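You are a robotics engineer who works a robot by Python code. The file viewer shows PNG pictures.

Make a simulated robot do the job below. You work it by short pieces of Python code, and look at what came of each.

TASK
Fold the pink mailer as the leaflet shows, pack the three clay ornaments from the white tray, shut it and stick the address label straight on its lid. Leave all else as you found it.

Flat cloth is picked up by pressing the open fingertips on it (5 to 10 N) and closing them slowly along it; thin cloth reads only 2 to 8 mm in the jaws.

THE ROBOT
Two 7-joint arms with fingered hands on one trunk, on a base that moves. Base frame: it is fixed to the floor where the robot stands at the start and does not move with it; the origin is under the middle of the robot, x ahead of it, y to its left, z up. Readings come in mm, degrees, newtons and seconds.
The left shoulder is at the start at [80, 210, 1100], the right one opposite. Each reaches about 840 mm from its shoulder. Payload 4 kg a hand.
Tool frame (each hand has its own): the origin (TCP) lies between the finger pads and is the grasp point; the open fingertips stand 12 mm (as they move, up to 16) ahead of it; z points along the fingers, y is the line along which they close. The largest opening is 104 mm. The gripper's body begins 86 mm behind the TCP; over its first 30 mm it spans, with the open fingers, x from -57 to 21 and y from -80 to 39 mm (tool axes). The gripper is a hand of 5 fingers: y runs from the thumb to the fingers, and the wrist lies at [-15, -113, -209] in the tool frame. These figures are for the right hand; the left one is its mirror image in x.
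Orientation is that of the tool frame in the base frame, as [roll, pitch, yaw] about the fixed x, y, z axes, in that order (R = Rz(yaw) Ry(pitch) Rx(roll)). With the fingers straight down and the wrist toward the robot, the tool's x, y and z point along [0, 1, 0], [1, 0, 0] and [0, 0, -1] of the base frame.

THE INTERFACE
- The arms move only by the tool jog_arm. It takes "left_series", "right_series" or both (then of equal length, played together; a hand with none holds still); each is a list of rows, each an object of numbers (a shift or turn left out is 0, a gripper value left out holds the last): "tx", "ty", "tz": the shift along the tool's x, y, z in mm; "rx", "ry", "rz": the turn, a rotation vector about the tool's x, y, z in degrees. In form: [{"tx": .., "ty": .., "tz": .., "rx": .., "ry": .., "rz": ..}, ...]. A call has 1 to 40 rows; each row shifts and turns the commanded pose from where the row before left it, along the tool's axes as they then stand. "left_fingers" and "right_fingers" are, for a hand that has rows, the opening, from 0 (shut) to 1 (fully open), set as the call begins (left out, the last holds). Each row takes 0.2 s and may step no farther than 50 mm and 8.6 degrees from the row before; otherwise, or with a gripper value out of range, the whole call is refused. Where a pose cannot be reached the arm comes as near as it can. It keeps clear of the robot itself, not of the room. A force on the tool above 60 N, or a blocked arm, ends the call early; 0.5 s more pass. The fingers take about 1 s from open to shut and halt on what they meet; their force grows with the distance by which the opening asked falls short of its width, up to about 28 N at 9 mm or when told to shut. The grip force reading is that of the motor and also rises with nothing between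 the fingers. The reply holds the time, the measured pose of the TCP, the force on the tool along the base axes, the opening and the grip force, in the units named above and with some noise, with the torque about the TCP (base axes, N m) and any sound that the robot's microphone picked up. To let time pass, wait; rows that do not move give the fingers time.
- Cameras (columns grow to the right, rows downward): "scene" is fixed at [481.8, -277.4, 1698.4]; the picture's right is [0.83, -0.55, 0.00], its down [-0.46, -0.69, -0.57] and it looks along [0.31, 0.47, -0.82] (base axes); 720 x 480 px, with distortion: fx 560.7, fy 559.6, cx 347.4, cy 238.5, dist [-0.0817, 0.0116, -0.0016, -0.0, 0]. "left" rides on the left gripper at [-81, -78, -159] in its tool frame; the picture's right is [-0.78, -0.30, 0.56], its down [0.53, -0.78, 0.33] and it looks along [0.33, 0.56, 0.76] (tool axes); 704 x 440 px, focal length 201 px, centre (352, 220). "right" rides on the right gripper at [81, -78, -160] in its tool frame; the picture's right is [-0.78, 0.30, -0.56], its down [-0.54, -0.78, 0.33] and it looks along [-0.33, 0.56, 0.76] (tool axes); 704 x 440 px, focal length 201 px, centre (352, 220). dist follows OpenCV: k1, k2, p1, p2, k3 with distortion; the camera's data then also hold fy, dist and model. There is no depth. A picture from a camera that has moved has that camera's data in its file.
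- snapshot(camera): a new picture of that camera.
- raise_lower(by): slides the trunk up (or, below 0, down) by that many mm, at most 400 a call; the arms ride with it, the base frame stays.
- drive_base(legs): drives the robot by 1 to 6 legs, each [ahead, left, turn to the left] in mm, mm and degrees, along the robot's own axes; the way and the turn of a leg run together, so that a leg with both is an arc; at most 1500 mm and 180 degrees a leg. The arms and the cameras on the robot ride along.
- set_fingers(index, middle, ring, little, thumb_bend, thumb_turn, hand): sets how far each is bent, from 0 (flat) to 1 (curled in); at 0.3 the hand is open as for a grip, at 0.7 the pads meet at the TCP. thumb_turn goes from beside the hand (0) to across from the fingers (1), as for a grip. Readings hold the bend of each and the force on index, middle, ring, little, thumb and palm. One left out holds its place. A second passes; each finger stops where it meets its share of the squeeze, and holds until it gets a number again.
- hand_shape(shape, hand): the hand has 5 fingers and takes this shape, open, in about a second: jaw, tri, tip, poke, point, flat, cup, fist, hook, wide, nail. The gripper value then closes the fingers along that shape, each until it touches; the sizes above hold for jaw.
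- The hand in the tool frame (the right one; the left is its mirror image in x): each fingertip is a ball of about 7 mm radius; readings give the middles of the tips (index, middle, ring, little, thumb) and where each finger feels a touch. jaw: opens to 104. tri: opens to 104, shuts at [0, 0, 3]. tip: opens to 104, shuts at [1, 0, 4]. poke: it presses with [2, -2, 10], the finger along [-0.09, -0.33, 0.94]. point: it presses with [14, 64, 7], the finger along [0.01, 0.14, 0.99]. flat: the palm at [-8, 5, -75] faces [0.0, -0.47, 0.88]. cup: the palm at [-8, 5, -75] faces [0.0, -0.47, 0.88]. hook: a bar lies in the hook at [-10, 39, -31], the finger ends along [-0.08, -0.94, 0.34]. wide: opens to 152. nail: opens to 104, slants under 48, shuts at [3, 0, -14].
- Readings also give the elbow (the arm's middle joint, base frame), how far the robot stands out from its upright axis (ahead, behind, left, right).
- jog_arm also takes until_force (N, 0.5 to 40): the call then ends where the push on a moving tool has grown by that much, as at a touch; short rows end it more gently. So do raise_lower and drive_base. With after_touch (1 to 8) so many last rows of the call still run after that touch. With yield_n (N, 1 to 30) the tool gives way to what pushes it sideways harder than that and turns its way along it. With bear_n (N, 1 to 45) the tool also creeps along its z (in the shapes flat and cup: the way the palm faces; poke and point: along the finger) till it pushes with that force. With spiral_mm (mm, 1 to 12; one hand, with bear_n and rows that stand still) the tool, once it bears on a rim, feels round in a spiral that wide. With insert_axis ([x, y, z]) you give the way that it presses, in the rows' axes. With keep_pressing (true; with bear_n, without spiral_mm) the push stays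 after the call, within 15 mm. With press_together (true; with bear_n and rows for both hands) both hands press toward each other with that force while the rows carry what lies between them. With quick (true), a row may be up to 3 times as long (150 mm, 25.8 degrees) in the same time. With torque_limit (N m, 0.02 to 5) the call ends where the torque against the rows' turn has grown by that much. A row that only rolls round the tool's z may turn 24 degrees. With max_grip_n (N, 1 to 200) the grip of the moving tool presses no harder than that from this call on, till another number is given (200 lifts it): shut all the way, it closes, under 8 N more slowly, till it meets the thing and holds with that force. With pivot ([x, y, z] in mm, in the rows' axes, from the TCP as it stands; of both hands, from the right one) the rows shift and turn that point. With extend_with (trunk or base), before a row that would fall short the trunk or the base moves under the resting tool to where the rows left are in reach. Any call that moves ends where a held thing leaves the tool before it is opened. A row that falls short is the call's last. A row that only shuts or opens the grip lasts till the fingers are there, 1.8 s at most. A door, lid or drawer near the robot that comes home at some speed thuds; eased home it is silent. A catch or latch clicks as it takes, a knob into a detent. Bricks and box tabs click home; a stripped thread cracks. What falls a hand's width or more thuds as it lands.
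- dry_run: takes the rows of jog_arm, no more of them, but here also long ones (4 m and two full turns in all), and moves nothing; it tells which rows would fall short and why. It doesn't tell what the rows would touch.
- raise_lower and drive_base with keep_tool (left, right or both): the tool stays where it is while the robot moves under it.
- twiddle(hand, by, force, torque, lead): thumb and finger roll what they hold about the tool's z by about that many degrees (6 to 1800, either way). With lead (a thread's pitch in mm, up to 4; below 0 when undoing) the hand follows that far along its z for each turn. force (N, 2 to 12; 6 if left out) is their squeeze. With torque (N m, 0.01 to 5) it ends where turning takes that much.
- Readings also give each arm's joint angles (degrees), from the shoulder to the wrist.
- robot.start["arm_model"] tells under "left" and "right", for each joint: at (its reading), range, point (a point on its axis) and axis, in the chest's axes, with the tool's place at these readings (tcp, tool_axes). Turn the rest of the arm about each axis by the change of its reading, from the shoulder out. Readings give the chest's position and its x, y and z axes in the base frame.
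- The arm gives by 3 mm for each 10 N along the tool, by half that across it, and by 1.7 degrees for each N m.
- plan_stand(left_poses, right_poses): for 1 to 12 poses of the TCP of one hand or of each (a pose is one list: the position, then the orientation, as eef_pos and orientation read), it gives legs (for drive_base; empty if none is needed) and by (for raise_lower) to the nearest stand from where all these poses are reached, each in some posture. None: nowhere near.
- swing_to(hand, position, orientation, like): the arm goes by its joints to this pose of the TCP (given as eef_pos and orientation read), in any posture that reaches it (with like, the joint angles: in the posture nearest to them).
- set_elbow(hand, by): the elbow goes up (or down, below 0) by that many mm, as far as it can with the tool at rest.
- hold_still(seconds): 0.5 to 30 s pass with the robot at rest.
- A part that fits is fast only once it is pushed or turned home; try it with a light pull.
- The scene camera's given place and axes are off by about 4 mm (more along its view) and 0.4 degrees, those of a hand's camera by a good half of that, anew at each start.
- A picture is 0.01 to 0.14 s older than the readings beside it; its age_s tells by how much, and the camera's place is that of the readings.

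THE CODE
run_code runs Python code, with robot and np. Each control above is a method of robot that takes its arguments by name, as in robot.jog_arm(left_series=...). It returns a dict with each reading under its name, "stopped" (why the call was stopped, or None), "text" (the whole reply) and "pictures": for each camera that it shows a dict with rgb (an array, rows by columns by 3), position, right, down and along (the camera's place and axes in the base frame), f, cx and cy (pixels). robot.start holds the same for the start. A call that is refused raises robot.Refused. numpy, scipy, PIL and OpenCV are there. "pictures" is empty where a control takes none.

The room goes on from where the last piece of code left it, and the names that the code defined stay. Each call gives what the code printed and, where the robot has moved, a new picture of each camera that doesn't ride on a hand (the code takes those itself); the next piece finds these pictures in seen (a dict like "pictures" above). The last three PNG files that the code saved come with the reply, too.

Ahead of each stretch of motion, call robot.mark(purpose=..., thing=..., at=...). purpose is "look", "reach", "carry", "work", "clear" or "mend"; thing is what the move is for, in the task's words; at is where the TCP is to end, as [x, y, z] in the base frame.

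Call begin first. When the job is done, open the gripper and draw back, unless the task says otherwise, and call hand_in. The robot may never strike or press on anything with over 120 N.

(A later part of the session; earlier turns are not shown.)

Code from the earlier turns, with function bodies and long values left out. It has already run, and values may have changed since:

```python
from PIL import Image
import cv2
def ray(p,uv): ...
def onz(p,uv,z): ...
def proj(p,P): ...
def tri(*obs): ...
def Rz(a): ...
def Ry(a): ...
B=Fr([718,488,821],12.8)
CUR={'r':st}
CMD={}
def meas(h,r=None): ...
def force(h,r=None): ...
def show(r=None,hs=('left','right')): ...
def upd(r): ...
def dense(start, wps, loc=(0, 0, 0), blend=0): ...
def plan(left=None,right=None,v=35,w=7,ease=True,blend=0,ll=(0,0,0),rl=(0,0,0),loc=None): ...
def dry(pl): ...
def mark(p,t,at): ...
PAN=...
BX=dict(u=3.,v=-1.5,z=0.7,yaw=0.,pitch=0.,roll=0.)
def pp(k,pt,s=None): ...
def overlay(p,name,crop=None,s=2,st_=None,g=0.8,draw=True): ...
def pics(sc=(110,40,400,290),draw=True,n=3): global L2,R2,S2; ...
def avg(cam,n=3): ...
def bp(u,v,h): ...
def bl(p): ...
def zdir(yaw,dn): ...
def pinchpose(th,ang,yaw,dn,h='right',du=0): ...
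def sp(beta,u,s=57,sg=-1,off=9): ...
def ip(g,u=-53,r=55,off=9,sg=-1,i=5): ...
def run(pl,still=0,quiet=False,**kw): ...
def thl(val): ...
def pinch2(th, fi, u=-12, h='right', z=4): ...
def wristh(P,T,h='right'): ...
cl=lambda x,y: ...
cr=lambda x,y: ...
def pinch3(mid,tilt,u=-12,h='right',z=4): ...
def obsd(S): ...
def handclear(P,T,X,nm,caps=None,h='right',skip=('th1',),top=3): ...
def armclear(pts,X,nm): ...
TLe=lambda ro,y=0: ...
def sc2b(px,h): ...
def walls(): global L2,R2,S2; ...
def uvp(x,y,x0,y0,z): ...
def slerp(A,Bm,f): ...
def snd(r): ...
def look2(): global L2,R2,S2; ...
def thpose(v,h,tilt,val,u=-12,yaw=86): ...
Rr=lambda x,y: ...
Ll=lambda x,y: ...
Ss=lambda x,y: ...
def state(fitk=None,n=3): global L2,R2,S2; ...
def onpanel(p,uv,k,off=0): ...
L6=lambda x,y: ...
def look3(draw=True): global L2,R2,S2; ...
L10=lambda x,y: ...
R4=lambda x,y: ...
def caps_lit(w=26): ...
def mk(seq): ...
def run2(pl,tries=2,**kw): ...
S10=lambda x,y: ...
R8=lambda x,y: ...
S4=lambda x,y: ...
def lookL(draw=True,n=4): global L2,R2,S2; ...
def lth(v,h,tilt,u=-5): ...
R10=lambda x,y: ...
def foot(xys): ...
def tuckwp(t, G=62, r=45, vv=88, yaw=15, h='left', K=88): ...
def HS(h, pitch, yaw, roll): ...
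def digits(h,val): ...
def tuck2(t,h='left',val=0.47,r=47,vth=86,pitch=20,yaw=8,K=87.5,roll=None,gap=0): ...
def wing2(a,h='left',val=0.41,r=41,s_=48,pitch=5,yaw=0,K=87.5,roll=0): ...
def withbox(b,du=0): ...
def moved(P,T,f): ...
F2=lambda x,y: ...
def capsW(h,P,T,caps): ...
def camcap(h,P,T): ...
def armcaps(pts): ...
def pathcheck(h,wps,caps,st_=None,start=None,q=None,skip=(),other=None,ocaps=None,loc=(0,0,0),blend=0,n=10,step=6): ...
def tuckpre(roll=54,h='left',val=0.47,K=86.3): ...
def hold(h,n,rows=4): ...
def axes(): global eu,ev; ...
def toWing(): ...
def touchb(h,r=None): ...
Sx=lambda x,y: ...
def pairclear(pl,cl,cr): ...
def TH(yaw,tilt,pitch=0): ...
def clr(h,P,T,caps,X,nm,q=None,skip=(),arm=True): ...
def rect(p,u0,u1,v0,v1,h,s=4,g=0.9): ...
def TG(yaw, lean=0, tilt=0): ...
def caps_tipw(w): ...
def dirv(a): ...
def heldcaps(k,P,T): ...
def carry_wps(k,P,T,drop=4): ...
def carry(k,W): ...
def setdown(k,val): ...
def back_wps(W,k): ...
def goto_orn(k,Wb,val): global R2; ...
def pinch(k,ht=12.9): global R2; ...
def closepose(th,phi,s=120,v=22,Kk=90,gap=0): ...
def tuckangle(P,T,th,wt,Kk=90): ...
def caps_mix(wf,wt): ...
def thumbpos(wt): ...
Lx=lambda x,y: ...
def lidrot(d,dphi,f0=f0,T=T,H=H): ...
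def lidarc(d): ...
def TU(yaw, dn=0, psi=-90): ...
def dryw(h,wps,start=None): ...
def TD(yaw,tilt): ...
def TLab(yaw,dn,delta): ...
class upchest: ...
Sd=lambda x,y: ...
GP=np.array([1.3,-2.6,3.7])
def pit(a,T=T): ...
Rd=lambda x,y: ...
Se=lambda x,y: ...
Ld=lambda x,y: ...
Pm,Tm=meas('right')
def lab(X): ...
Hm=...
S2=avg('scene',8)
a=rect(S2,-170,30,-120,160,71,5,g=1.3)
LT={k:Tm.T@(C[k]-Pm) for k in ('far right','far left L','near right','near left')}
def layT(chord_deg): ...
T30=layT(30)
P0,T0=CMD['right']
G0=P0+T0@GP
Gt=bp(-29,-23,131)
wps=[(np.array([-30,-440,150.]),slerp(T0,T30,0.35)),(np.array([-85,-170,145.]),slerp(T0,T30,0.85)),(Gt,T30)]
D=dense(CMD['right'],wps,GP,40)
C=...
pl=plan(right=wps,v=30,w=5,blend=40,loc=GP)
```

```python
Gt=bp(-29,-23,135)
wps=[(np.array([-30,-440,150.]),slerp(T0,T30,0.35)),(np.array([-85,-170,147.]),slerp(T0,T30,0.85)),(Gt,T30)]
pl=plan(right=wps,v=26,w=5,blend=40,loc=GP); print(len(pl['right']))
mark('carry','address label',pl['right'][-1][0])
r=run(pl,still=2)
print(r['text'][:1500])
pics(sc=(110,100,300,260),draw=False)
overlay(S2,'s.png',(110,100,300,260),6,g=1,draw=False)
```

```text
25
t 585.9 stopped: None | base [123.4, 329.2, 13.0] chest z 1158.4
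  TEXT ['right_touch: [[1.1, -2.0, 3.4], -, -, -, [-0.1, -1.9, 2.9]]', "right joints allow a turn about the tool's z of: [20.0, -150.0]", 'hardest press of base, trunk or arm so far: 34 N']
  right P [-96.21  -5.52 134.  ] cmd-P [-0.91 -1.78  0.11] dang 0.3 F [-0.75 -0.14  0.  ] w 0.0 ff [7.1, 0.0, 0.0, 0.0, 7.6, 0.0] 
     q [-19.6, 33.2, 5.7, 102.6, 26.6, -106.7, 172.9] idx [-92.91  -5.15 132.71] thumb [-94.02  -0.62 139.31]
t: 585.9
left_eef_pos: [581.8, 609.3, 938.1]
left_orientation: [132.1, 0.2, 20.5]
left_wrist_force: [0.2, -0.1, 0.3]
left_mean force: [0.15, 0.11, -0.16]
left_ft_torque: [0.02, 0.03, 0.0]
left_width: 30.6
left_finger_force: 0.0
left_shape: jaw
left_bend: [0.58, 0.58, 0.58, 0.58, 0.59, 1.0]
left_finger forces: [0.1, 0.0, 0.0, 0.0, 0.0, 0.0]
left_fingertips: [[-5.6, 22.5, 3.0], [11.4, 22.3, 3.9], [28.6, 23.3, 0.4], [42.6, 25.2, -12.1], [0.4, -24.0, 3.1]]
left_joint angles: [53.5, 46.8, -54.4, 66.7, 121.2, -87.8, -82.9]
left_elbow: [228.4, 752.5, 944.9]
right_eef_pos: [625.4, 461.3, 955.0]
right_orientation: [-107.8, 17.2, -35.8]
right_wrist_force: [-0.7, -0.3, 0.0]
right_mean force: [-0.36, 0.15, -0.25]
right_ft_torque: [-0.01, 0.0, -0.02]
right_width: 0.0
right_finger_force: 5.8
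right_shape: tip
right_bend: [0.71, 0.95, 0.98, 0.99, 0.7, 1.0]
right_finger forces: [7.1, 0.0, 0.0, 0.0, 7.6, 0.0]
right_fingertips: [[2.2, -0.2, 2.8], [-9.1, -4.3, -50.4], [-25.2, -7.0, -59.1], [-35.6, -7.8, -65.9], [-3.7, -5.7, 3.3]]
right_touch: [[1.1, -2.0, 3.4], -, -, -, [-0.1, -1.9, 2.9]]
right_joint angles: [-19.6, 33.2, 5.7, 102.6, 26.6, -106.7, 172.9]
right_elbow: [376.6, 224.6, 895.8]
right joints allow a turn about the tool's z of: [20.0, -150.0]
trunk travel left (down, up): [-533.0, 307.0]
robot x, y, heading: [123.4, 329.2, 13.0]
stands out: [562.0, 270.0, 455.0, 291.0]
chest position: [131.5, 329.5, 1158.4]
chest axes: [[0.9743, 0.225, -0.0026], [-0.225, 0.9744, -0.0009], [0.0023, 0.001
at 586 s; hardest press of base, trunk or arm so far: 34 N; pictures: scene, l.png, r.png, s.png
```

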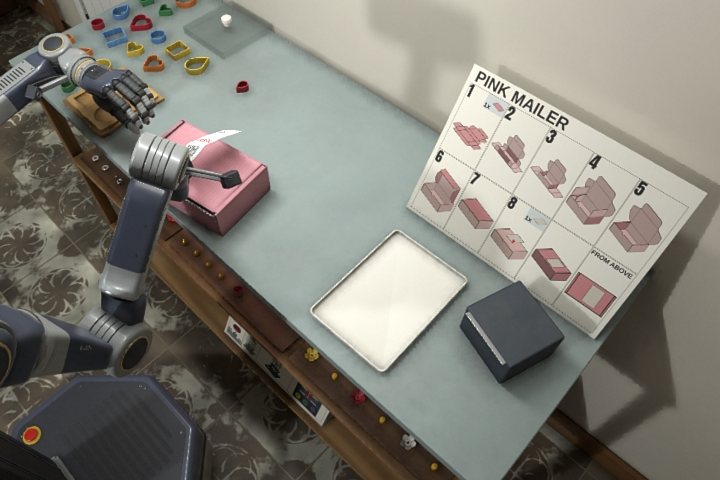

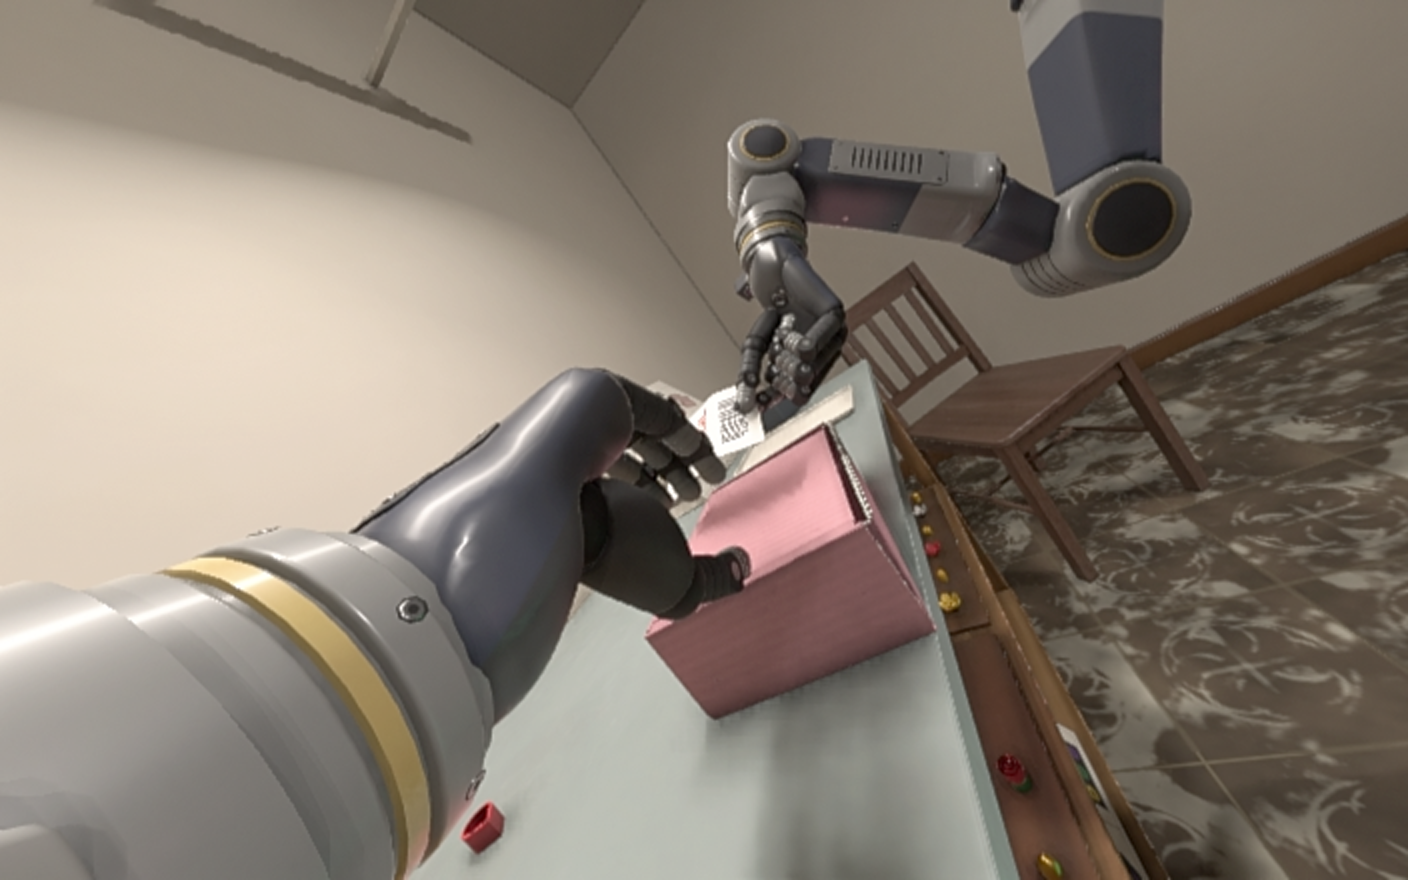

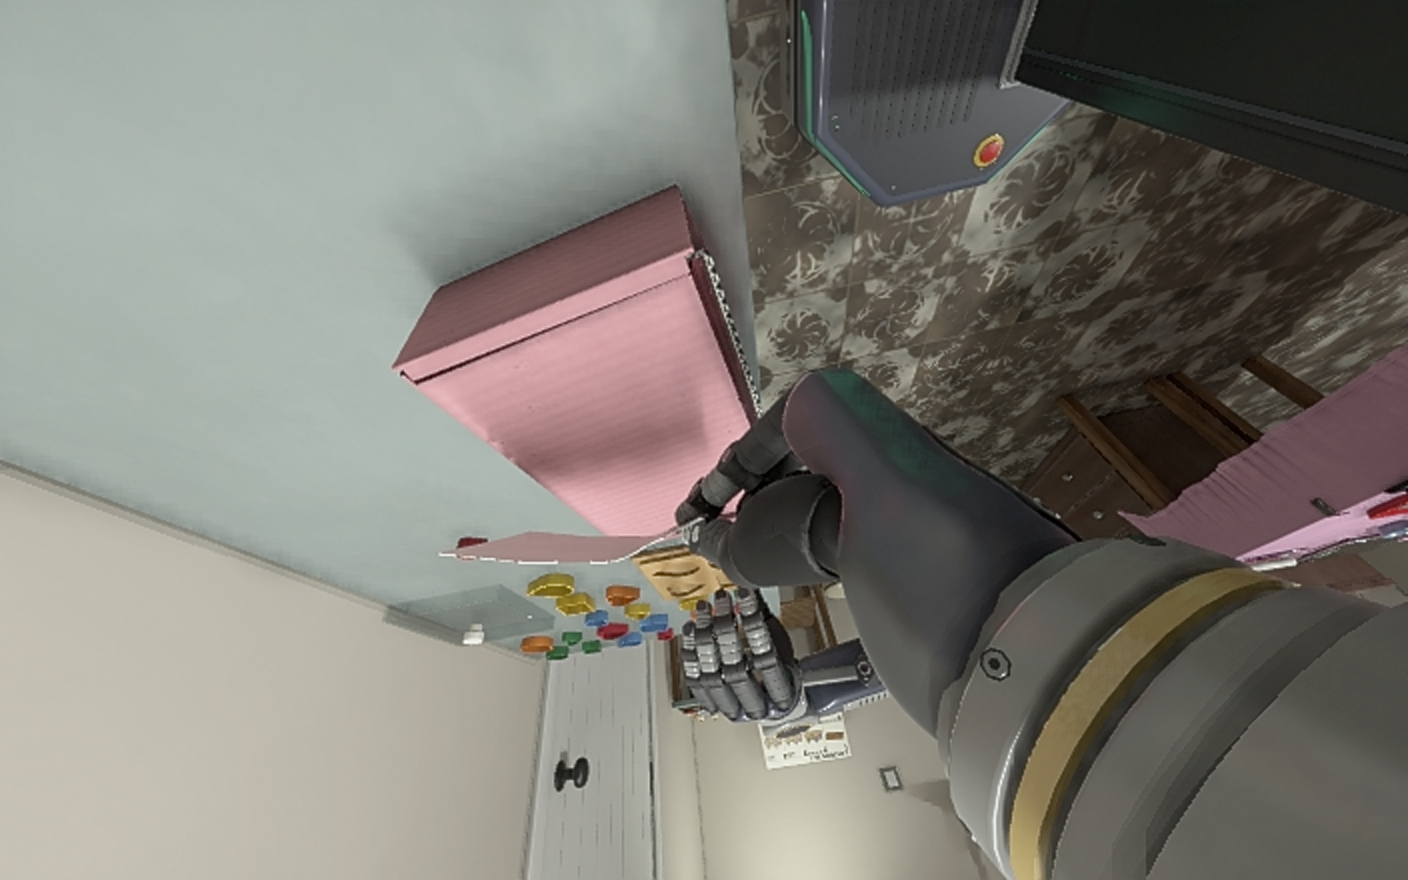

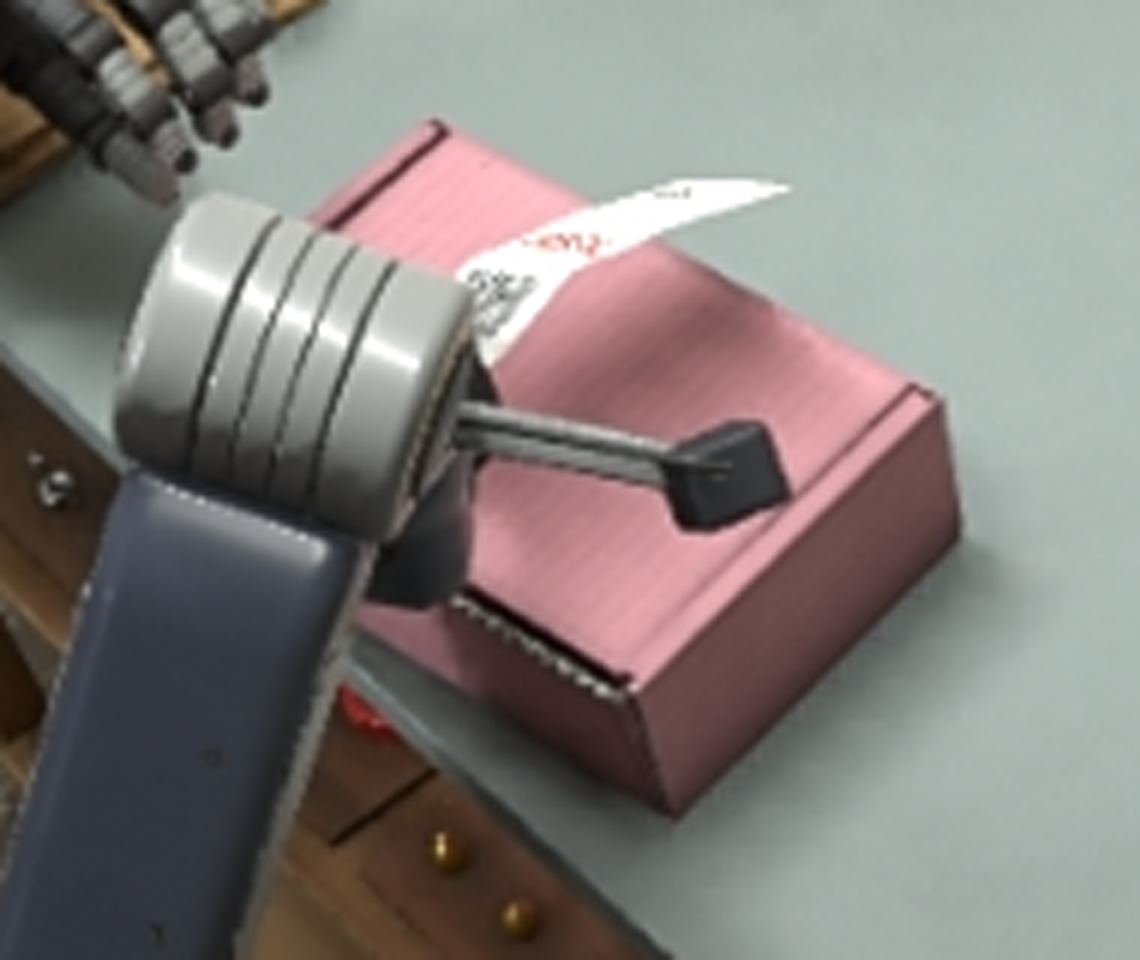

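```python
R2=avg('right',5); L2=avg('left',5); S2=avg('scene',5)
overlay(R2,'r.png',(205,235,375,305),8,g=0.9,draw=False)
overlay(L2,'l.png',(325,170,415,250),12,g=1.2,draw=False)
overlay(S2,'s.png',(175,115,255,175),14,g=1.3,draw=False)
P,T=meas('right')
for k,x in LT.items():
    X=B.w(P+T@x); print(k,(P+T@x).round(0),proj(R2,X),proj(L2,X),proj(S2,X))
print(B.l(R2['position']),B.l(L2['position']),B.l(S2['position']))
```

```text
far right [ -1. -26.  86.] [[250.79 225.58]] [[352.34 247.15]] [[237.67 152.69]]
far left L [-13.  49.  85.] [[289.65 256.11]] [[343.18 265.62]] [[209.08 136.79]]
near right [-99. -46. 144.] [[340.77 244.78]] [[376.9  193.69]] [[197.19 164.67]]
near left [-111.   31.  140.] [[365.86 275.2 ]] [[374.36 203.74]] [[166.87 148.24]]
[-120.6  -178.4   229.39] [-206.92  308.95  169.36] [-402.78 -694.69  877.72]
at 586 s; hardest press of base, trunk or arm so far: 34 N; pictures: r.png, l.png, s.png
```

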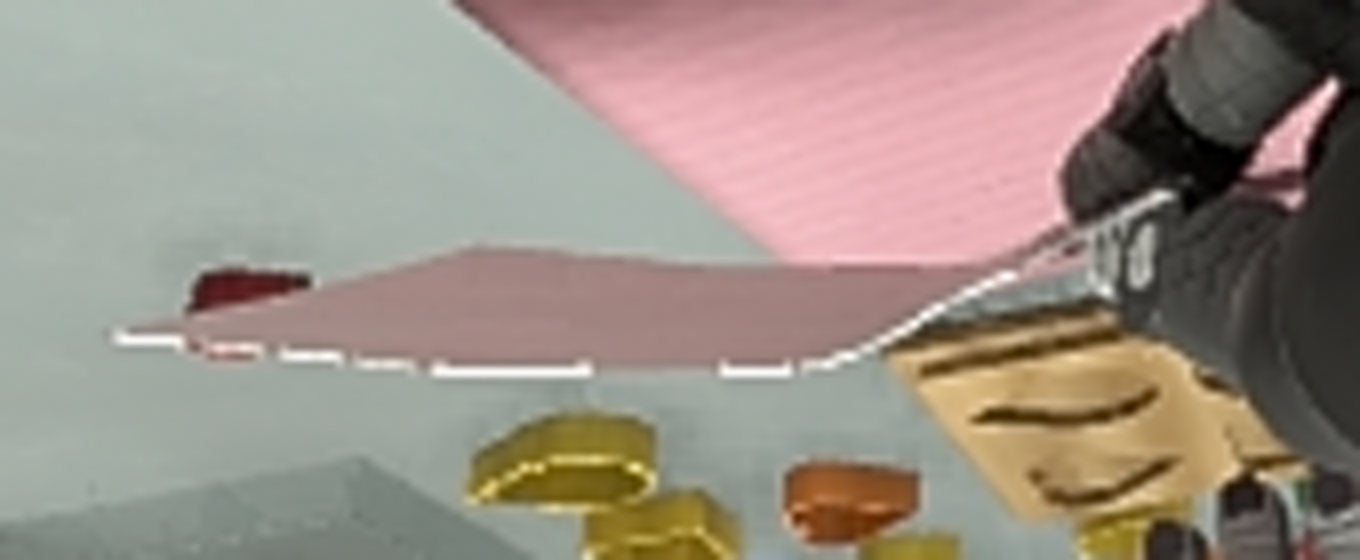

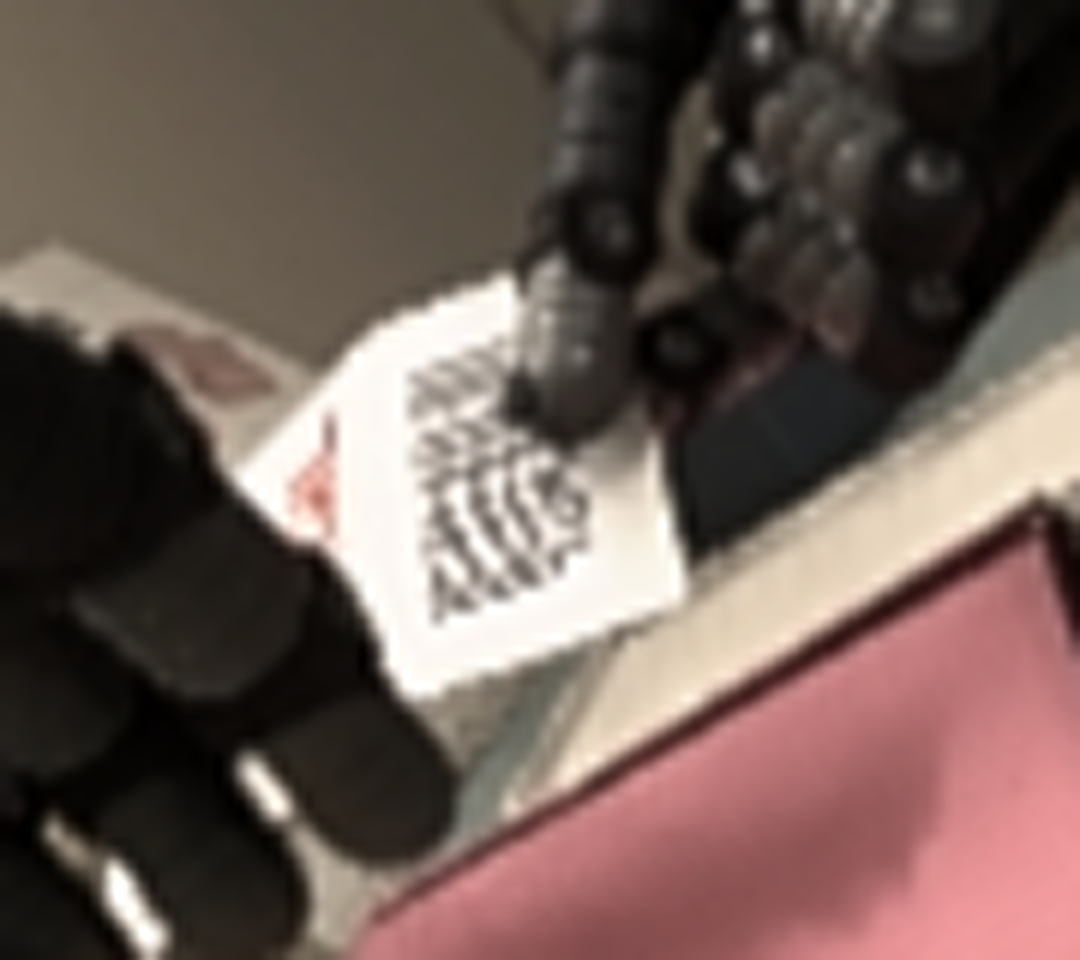

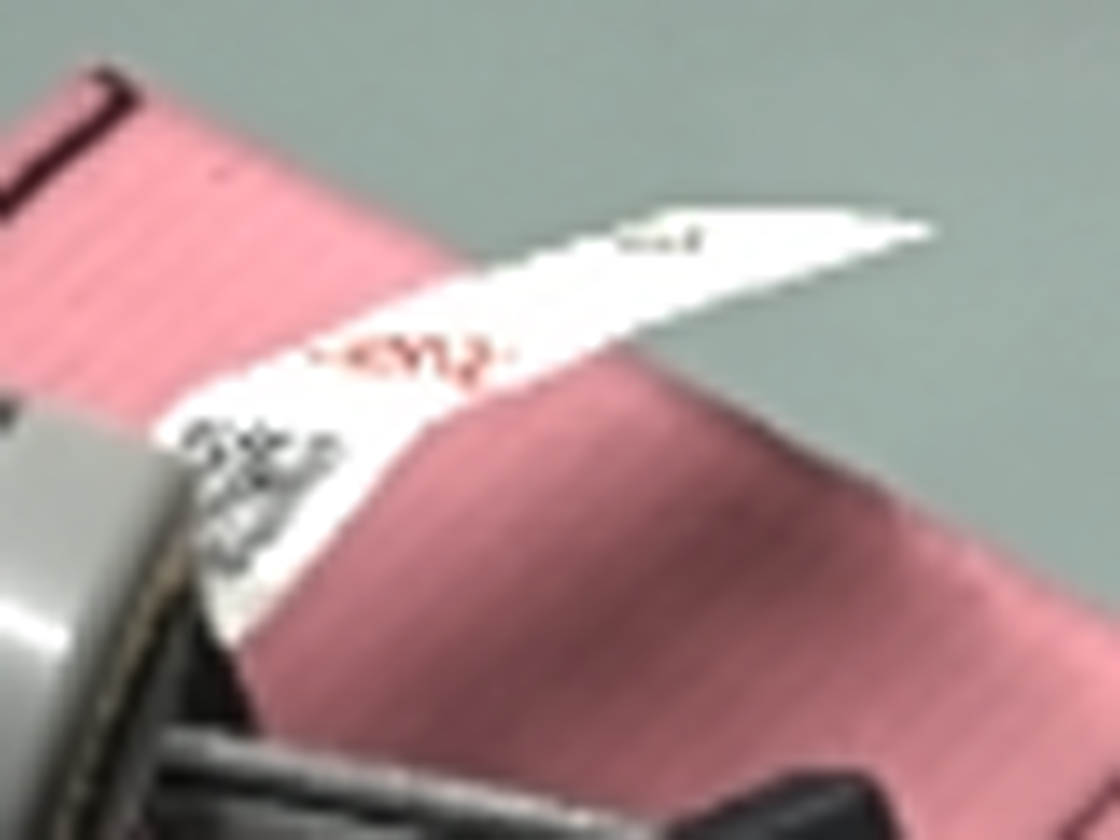

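```python
rr=lambda x,y:(R2,uvp(x,y,205,235,8)); ll_=lambda x,y:(L2,uvp(x,y,325,170,12)); ss=lambda x,y:(S2,uvp(x,y,175,115,14))
def tb(*o):
    X,e=tri(*o); return B.l(X),e
pts_={}
for k,o in {'FR':(rr(108,336),ss(940,232)),'FL':(rr(480,245),ss(668,210)),'NR':(rr(1182,190),ss(232,650)),'bendR':(rr(835,365),ss(430,425),ll_(360,335)),'bendL':(ll_(415,700),ss(185,405))}.items():
    X,e=tb(*o); pts_[k]=X; print(k,X.round(1),bl(X).round(1),e)
print('grip',bl(P+T@GP))
print(np.linalg.norm(pts_['FR']-pts_['FL']),np.linalg.norm(pts_['FR']-pts_['bendR']),np.linalg.norm(pts_['NR']-pts_['bendR']))
o,d=ray(*ll_(688,600)); o=B.l(o); d=B.R.T@d
for s in range(280,360,10):
    X=o+d*s; print(s,bl(X).round(1),np.linalg.norm(X-pts_['NR']).round(1))
print(CUR['r']['right_fingertips'])
```

```text
FR [  7.3 -40.1 146.9] [ 65.1 -71.5 146.9] [np.float64(1.0), np.float64(1.0)]
FL [  8.1  27.3 104.9] [ 75.6  -4.9 104.9] [np.float64(0.3), np.float64(0.3)]
NR [-106.1  -40.7  155.4] [-47.2 -55.7 155.4] [np.float64(0.2), np.float64(0.2)]
bendR [-66.9 -31.5 161.6] [ -7.1 -52.2 161.6] [np.float64(1.6), np.float64(1.6), np.float64(1.9)]
bendL [-68.3  31.6 121. ] [  0.6  10.4 121. ] [np.float64(0.6), np.float64(0.6)]
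grip [-27.85 -21.35 134.9 ]
79.40793411240465 76.16153884999956 40.68095377446309
280 [-40.9  35.3 117.7] 98.7
290 [-38.9  25.7 115.9] 90.9
300 [-36.9  16.  114. ] 83.5
310 [-35.    6.4 112.2] 76.7
320 [-33.   -3.2 110.4] 70.6
330 [-31.  -12.8 108.5] 65.6
340 [-29.  -22.5 106.7] 61.8
350 [-27.  -32.1 104.8] 59.4
[[2.2, -0.2, 2.8], [-9.1, -4.3, -50.4], [-25.2, -7.0, -59.1], [-35.6, -7.8, -65.9], [-3.7, -5.7, 3.3]]
at 586 s; hardest press of base, trunk or arm so far: 34 N; pictures: none, as the robot has not moved
```

```python
mark('mend','address label',CMD['right'][0])
r=upd(robot.jog_arm(right_series=[{}]*5,max_grip_n=4))
show(r,['right'])
print(r['right_fingertips'],r['right_touch'],r['right_bend'],r['right_finger_force'])
R2=avg('right',3); L2=avg('left',3); S2=avg('scene',3)
overlay(R2,'r.png',(205,205,385,305),7,g=0.9,draw=False)
overlay(L2,'l.png',(325,170,415,270),10,g=1.2,draw=False)
overlay(S2,'s.png',(175,115,255,175),14,g=1.3,draw=False)
```

```text
t 587.0 stopped: None | base [123.4, 329.2, 13.0] chest z 1158.4
  TEXT ['right_touch: [[0.4, -2.8, 2.7], -, -, -, [0.1, -3.0, 3.0]]', "right joints allow a turn about the tool's z of: [20.0, -150.0]", 'hardest press of base, trunk or arm so far: 34 N']
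  right P [-96.6   -5.84 134.3 ] cmd-P [-0.53 -1.46 -0.19] dang 0.3 F [-1.14 -0.97  1.3 ] w 0.0 ff [5.8, 0.0, 0.1, 0.0, 5.7, 0.1] 
     q [-19.6, 33.2, 5.7, 102.7, 26.6, -106.8, 173.0] idx [-92.99  -6.61 134.73] thumb [-95.1   -0.79 140.48]
[[2.7, -1.9, 1.7], [-9.6, -3.6, -54.3], [-24.7, -6.2, -61.5], [-37.7, -7.5, -66.3], [-4.5, -6.2, 2.7]] [[0.4, -2.8, 2.7], None, None, None, [0.1, -3.0, 3.0]] [0.71, 0.97, 0.99, 1.0, 0.7, 1.0] 3.1
at 587 s; hardest press of base, trunk or arm so far: 34 N; pictures: scene, r.png, l.png, s.png
```

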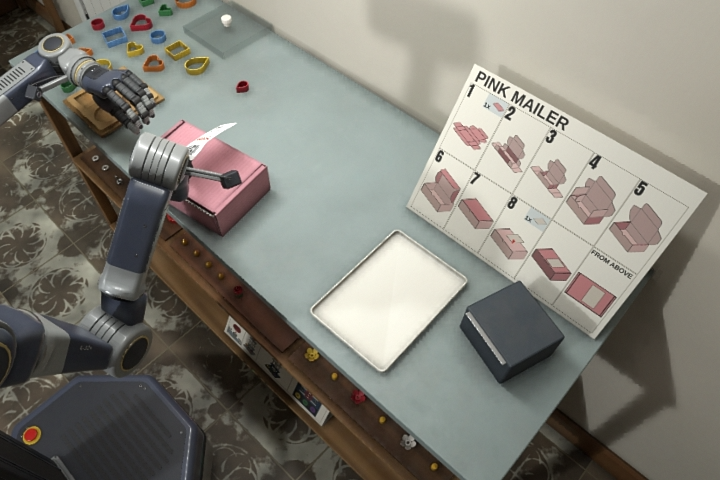

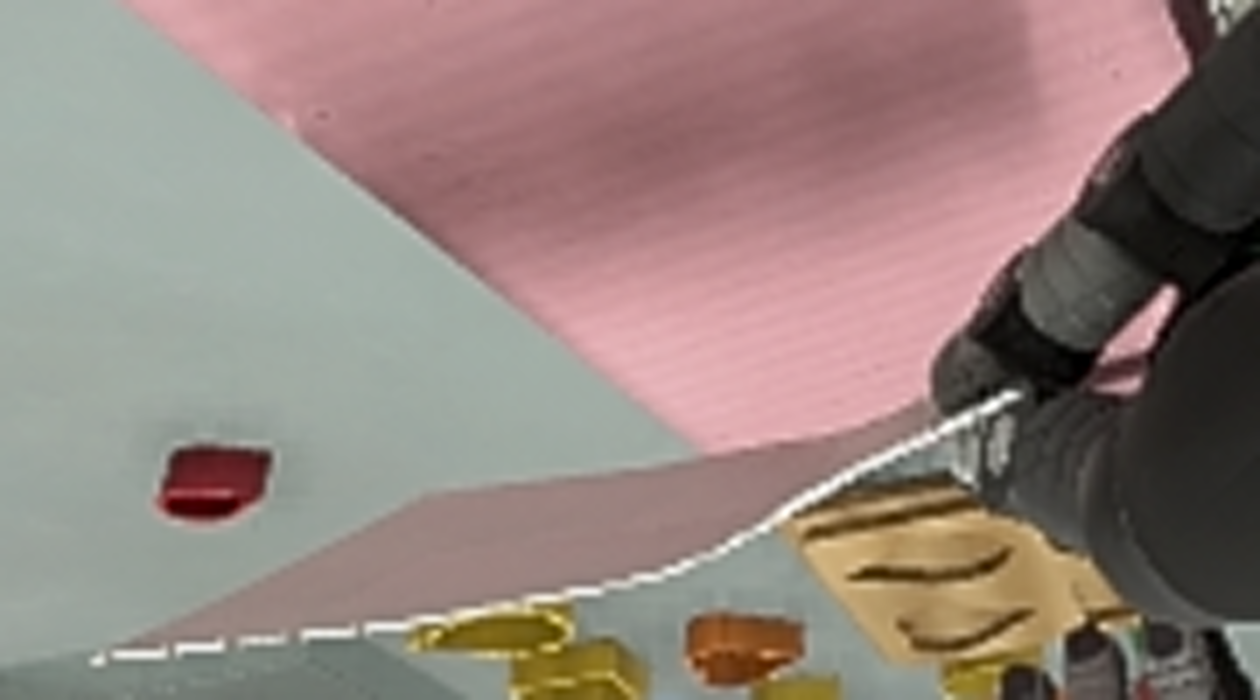

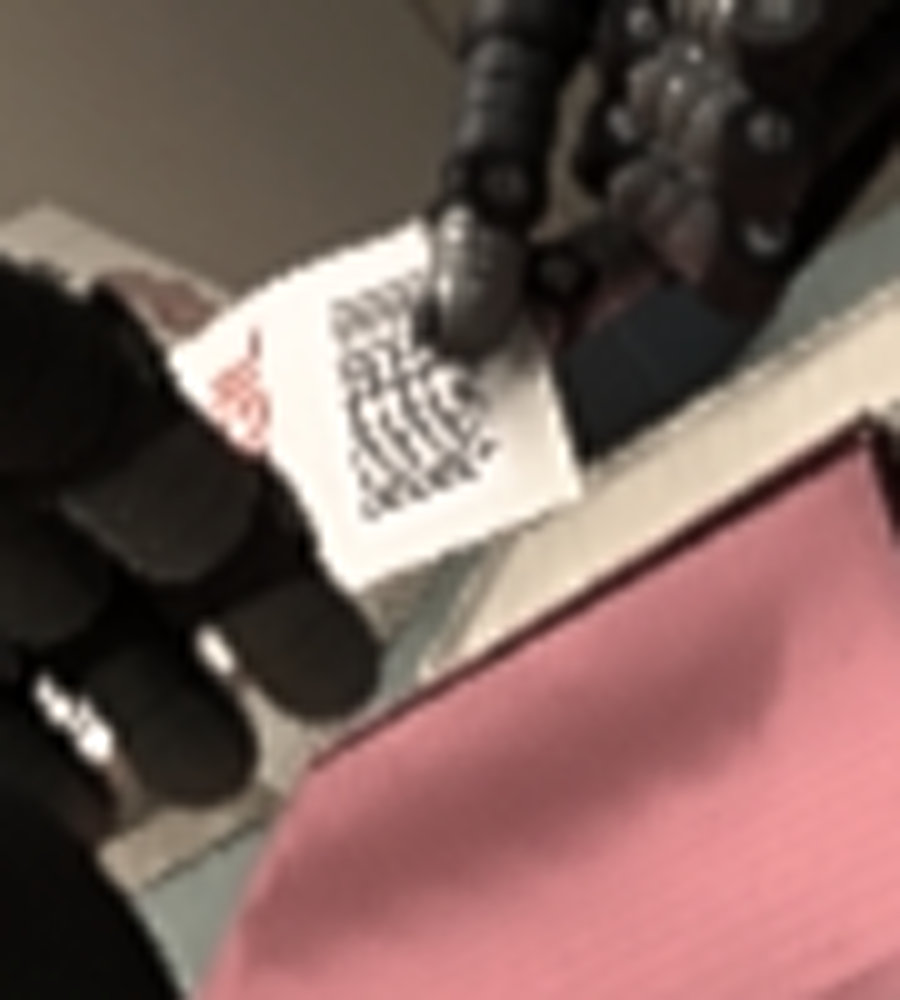

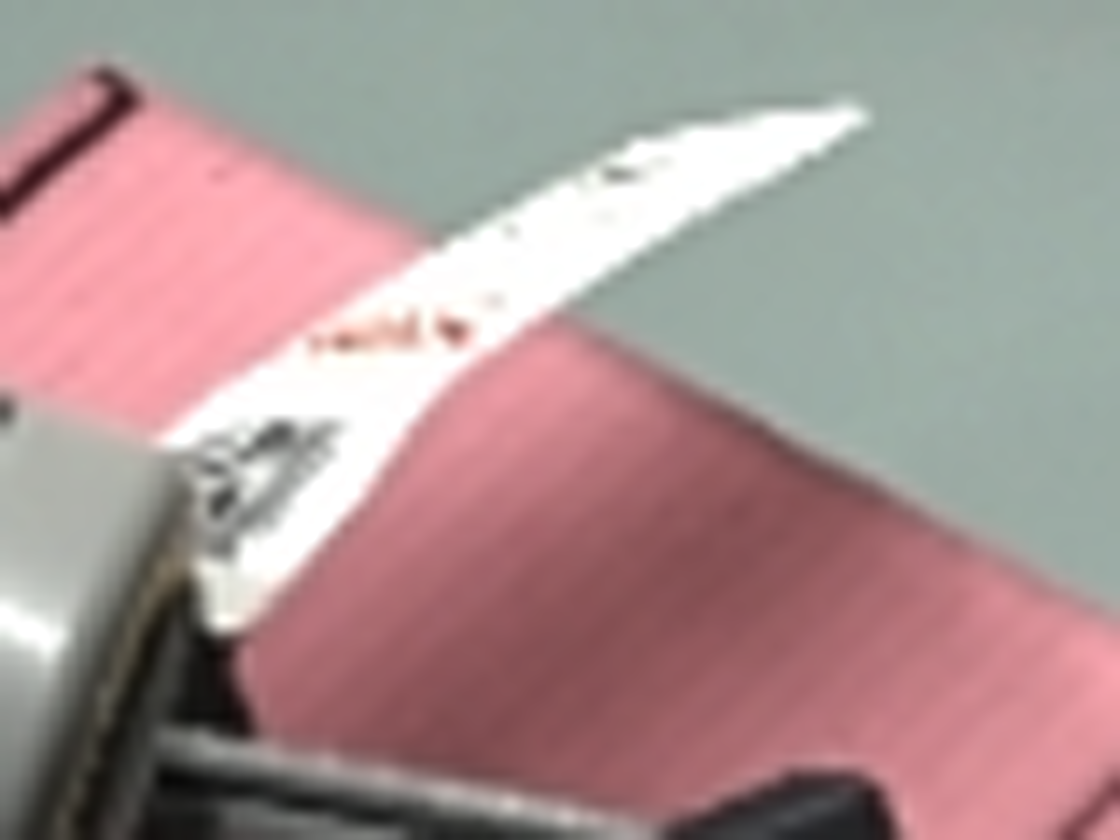

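```python
r=upd(robot.jog_arm(right_series=[{}]*3,max_grip_n=2))
print(r['stopped'],r['t'],r['right_fingertips'],r['right_touch'],r['right_bend'],r['right_finger_force'],r['right_finger forces'])
R2=avg('right',2)
overlay(R2,'r.png',(205,205,385,315),6,g=0.9,draw=False)
```

```text
None 588.0 [[1.5, -1.5, 3.4], [-9.3, -4.5, -52.1], [-24.4, -6.3, -60.1], [-35.9, -6.6, -66.4], [-4.2, -6.1, 3.1]] [[-0.3, -2.2, 2.4], None, None, None, [0.1, -3.4, 2.5]] [0.71, 0.96, 0.98, 0.99, 0.7, 1.0] 2.1 [5.1, 0.1, 0.0, 0.0, 5.0, 0.1]
at 588 s; hardest press of base, trunk or arm so far: 34 N; pictures: scene, r.png
```

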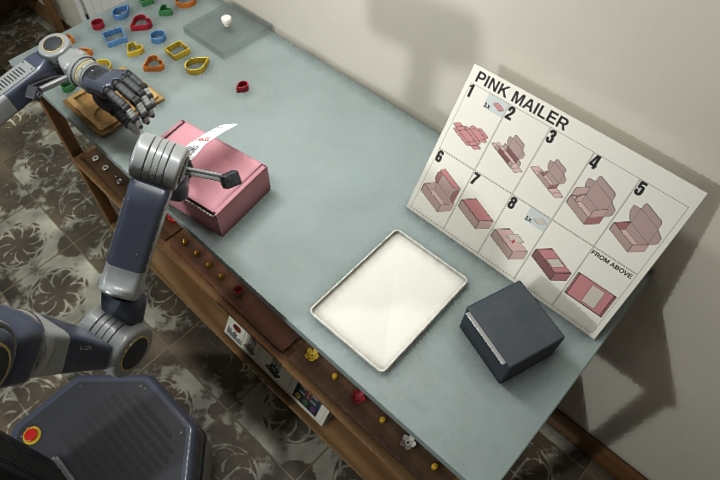

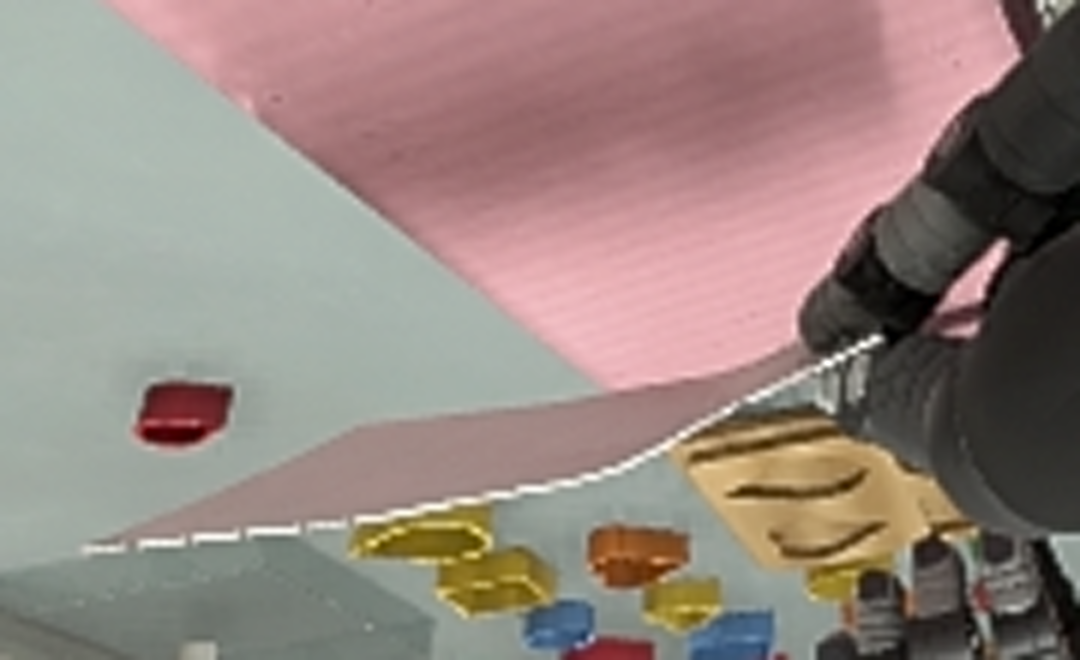

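```python
def fin(r,h='right'): print(r['stopped'],r['t'],np.array(r[h+'_fingertips'])[[0,4]].tolist(),r[h+'_touch'][0],r[h+'_touch'][4],r[h+'_bend'],r[h+'_finger_force'],r[h+'_finger forces'])
r=upd(robot.hold_still(seconds=1.5)); fin(r)
R2=avg('right',2)
overlay(R2,'r.png',(205,205,385,315),6,g=0.9,draw=False)
```

```text
None 589.5 [[1.5, -1.5, 3.4], [-4.2, -6.1, 3.1]] [-0.1, -2.8, 3.9] [-0.6, -2.6, 3.2] [0.71, 0.96, 0.98, 0.99, 0.7, 1.0] 2.1 [5.1, 0.1, 0.1, 0.0, 5.2, 0.0]
at 590 s; hardest press of base, trunk or arm so far: 34 N; pictures: scene, r.png
```

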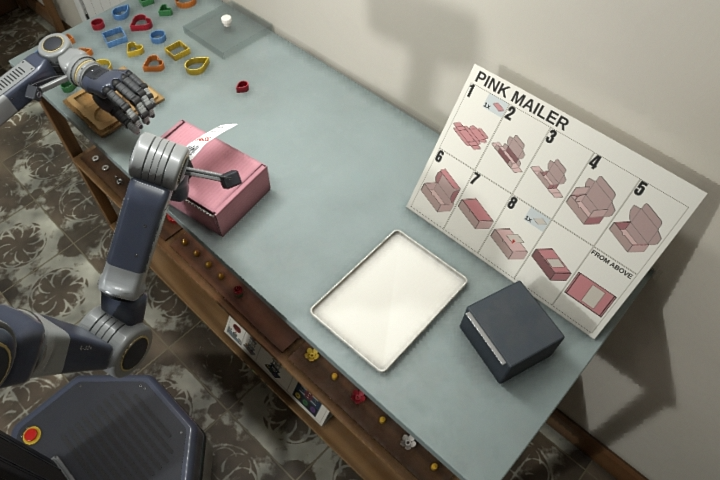

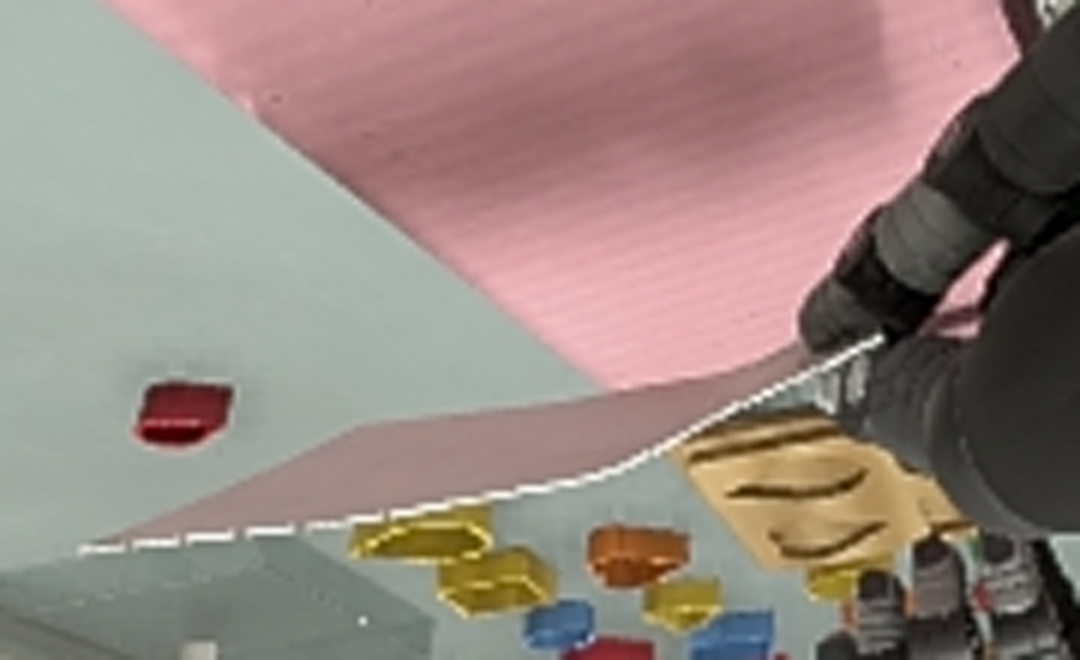

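```python
r=upd(robot.jog_arm(right_series=[{}]*5,max_grip_n=1)); fin(r)
R2=avg('right',2)
overlay(R2,'r.png',(205,205,385,315),6,g=0.9,draw=False)
```

```text
None 590.6 [[3.0, 0.9, 2.3], [-4.2, -6.1, 3.1]] [0.0, -1.6, 2.2] [0.2, -2.5, 3.5] [0.71, 0.95, 0.96, 0.98, 0.7, 1.0] 0.9 [4.2, 0.0, 0.0, 0.1, 3.9, 0.0]
at 591 s; hardest press of base, trunk or arm so far: 34 N; pictures: scene, r.png
```

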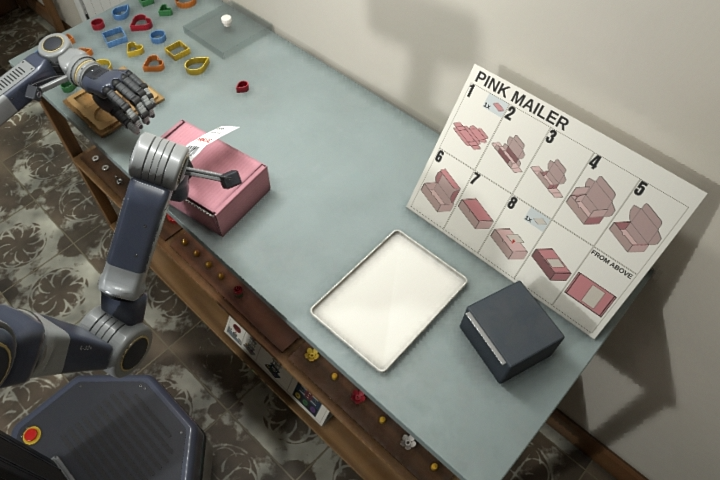

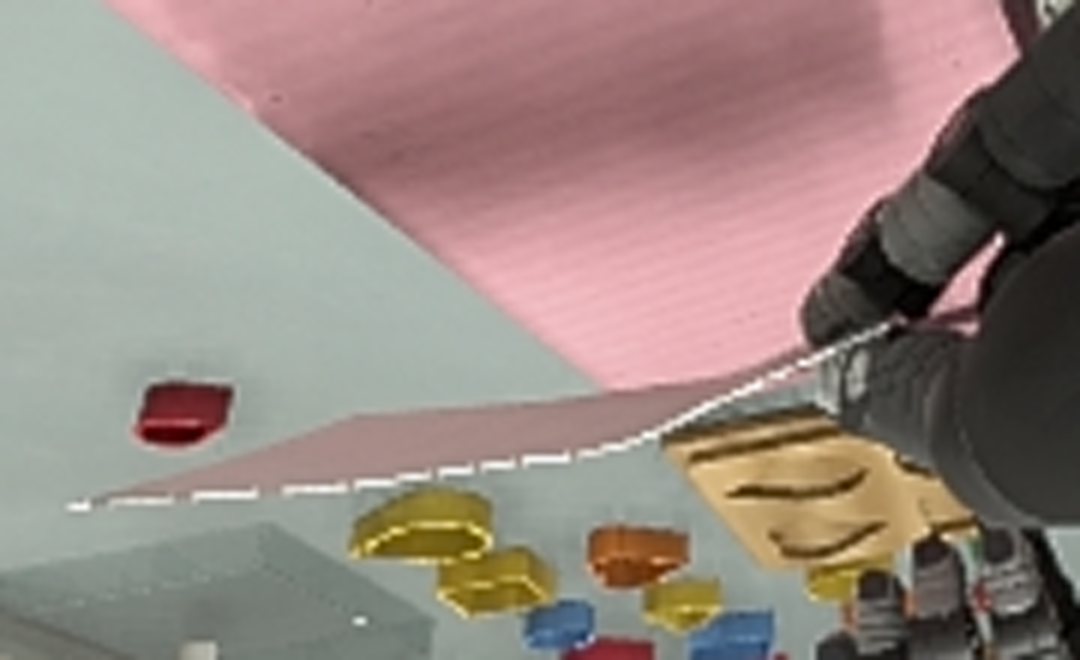

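```python
r=upd(robot.hold_still(seconds=1.5)); fin(r)
R2=avg('right',4); L2=avg('left',4); S2=avg('scene',4)
overlay(R2,'r.png',(205,235,375,305),8,g=0.9,draw=False)
overlay(L2,'l.png',(325,170,415,250),12,g=1.2,draw=False)
overlay(S2,'s.png',(175,115,255,175),14,g=1.3,draw=False)
```

```text
None 592.1 [[3.0, 0.9, 2.3], [-4.2, -6.1, 3.1]] [-0.2, -2.1, 3.0] [-0.3, -1.4, 2.6] [0.71, 0.95, 0.96, 0.97, 0.7, 1.0] 0.5 [4.4, 0.1, 0.0, 0.0, 3.9, 0.1]
at 592 s; hardest press of base, trunk or arm so far: 34 N; pictures: scene, r.png, l.png, s.png
```

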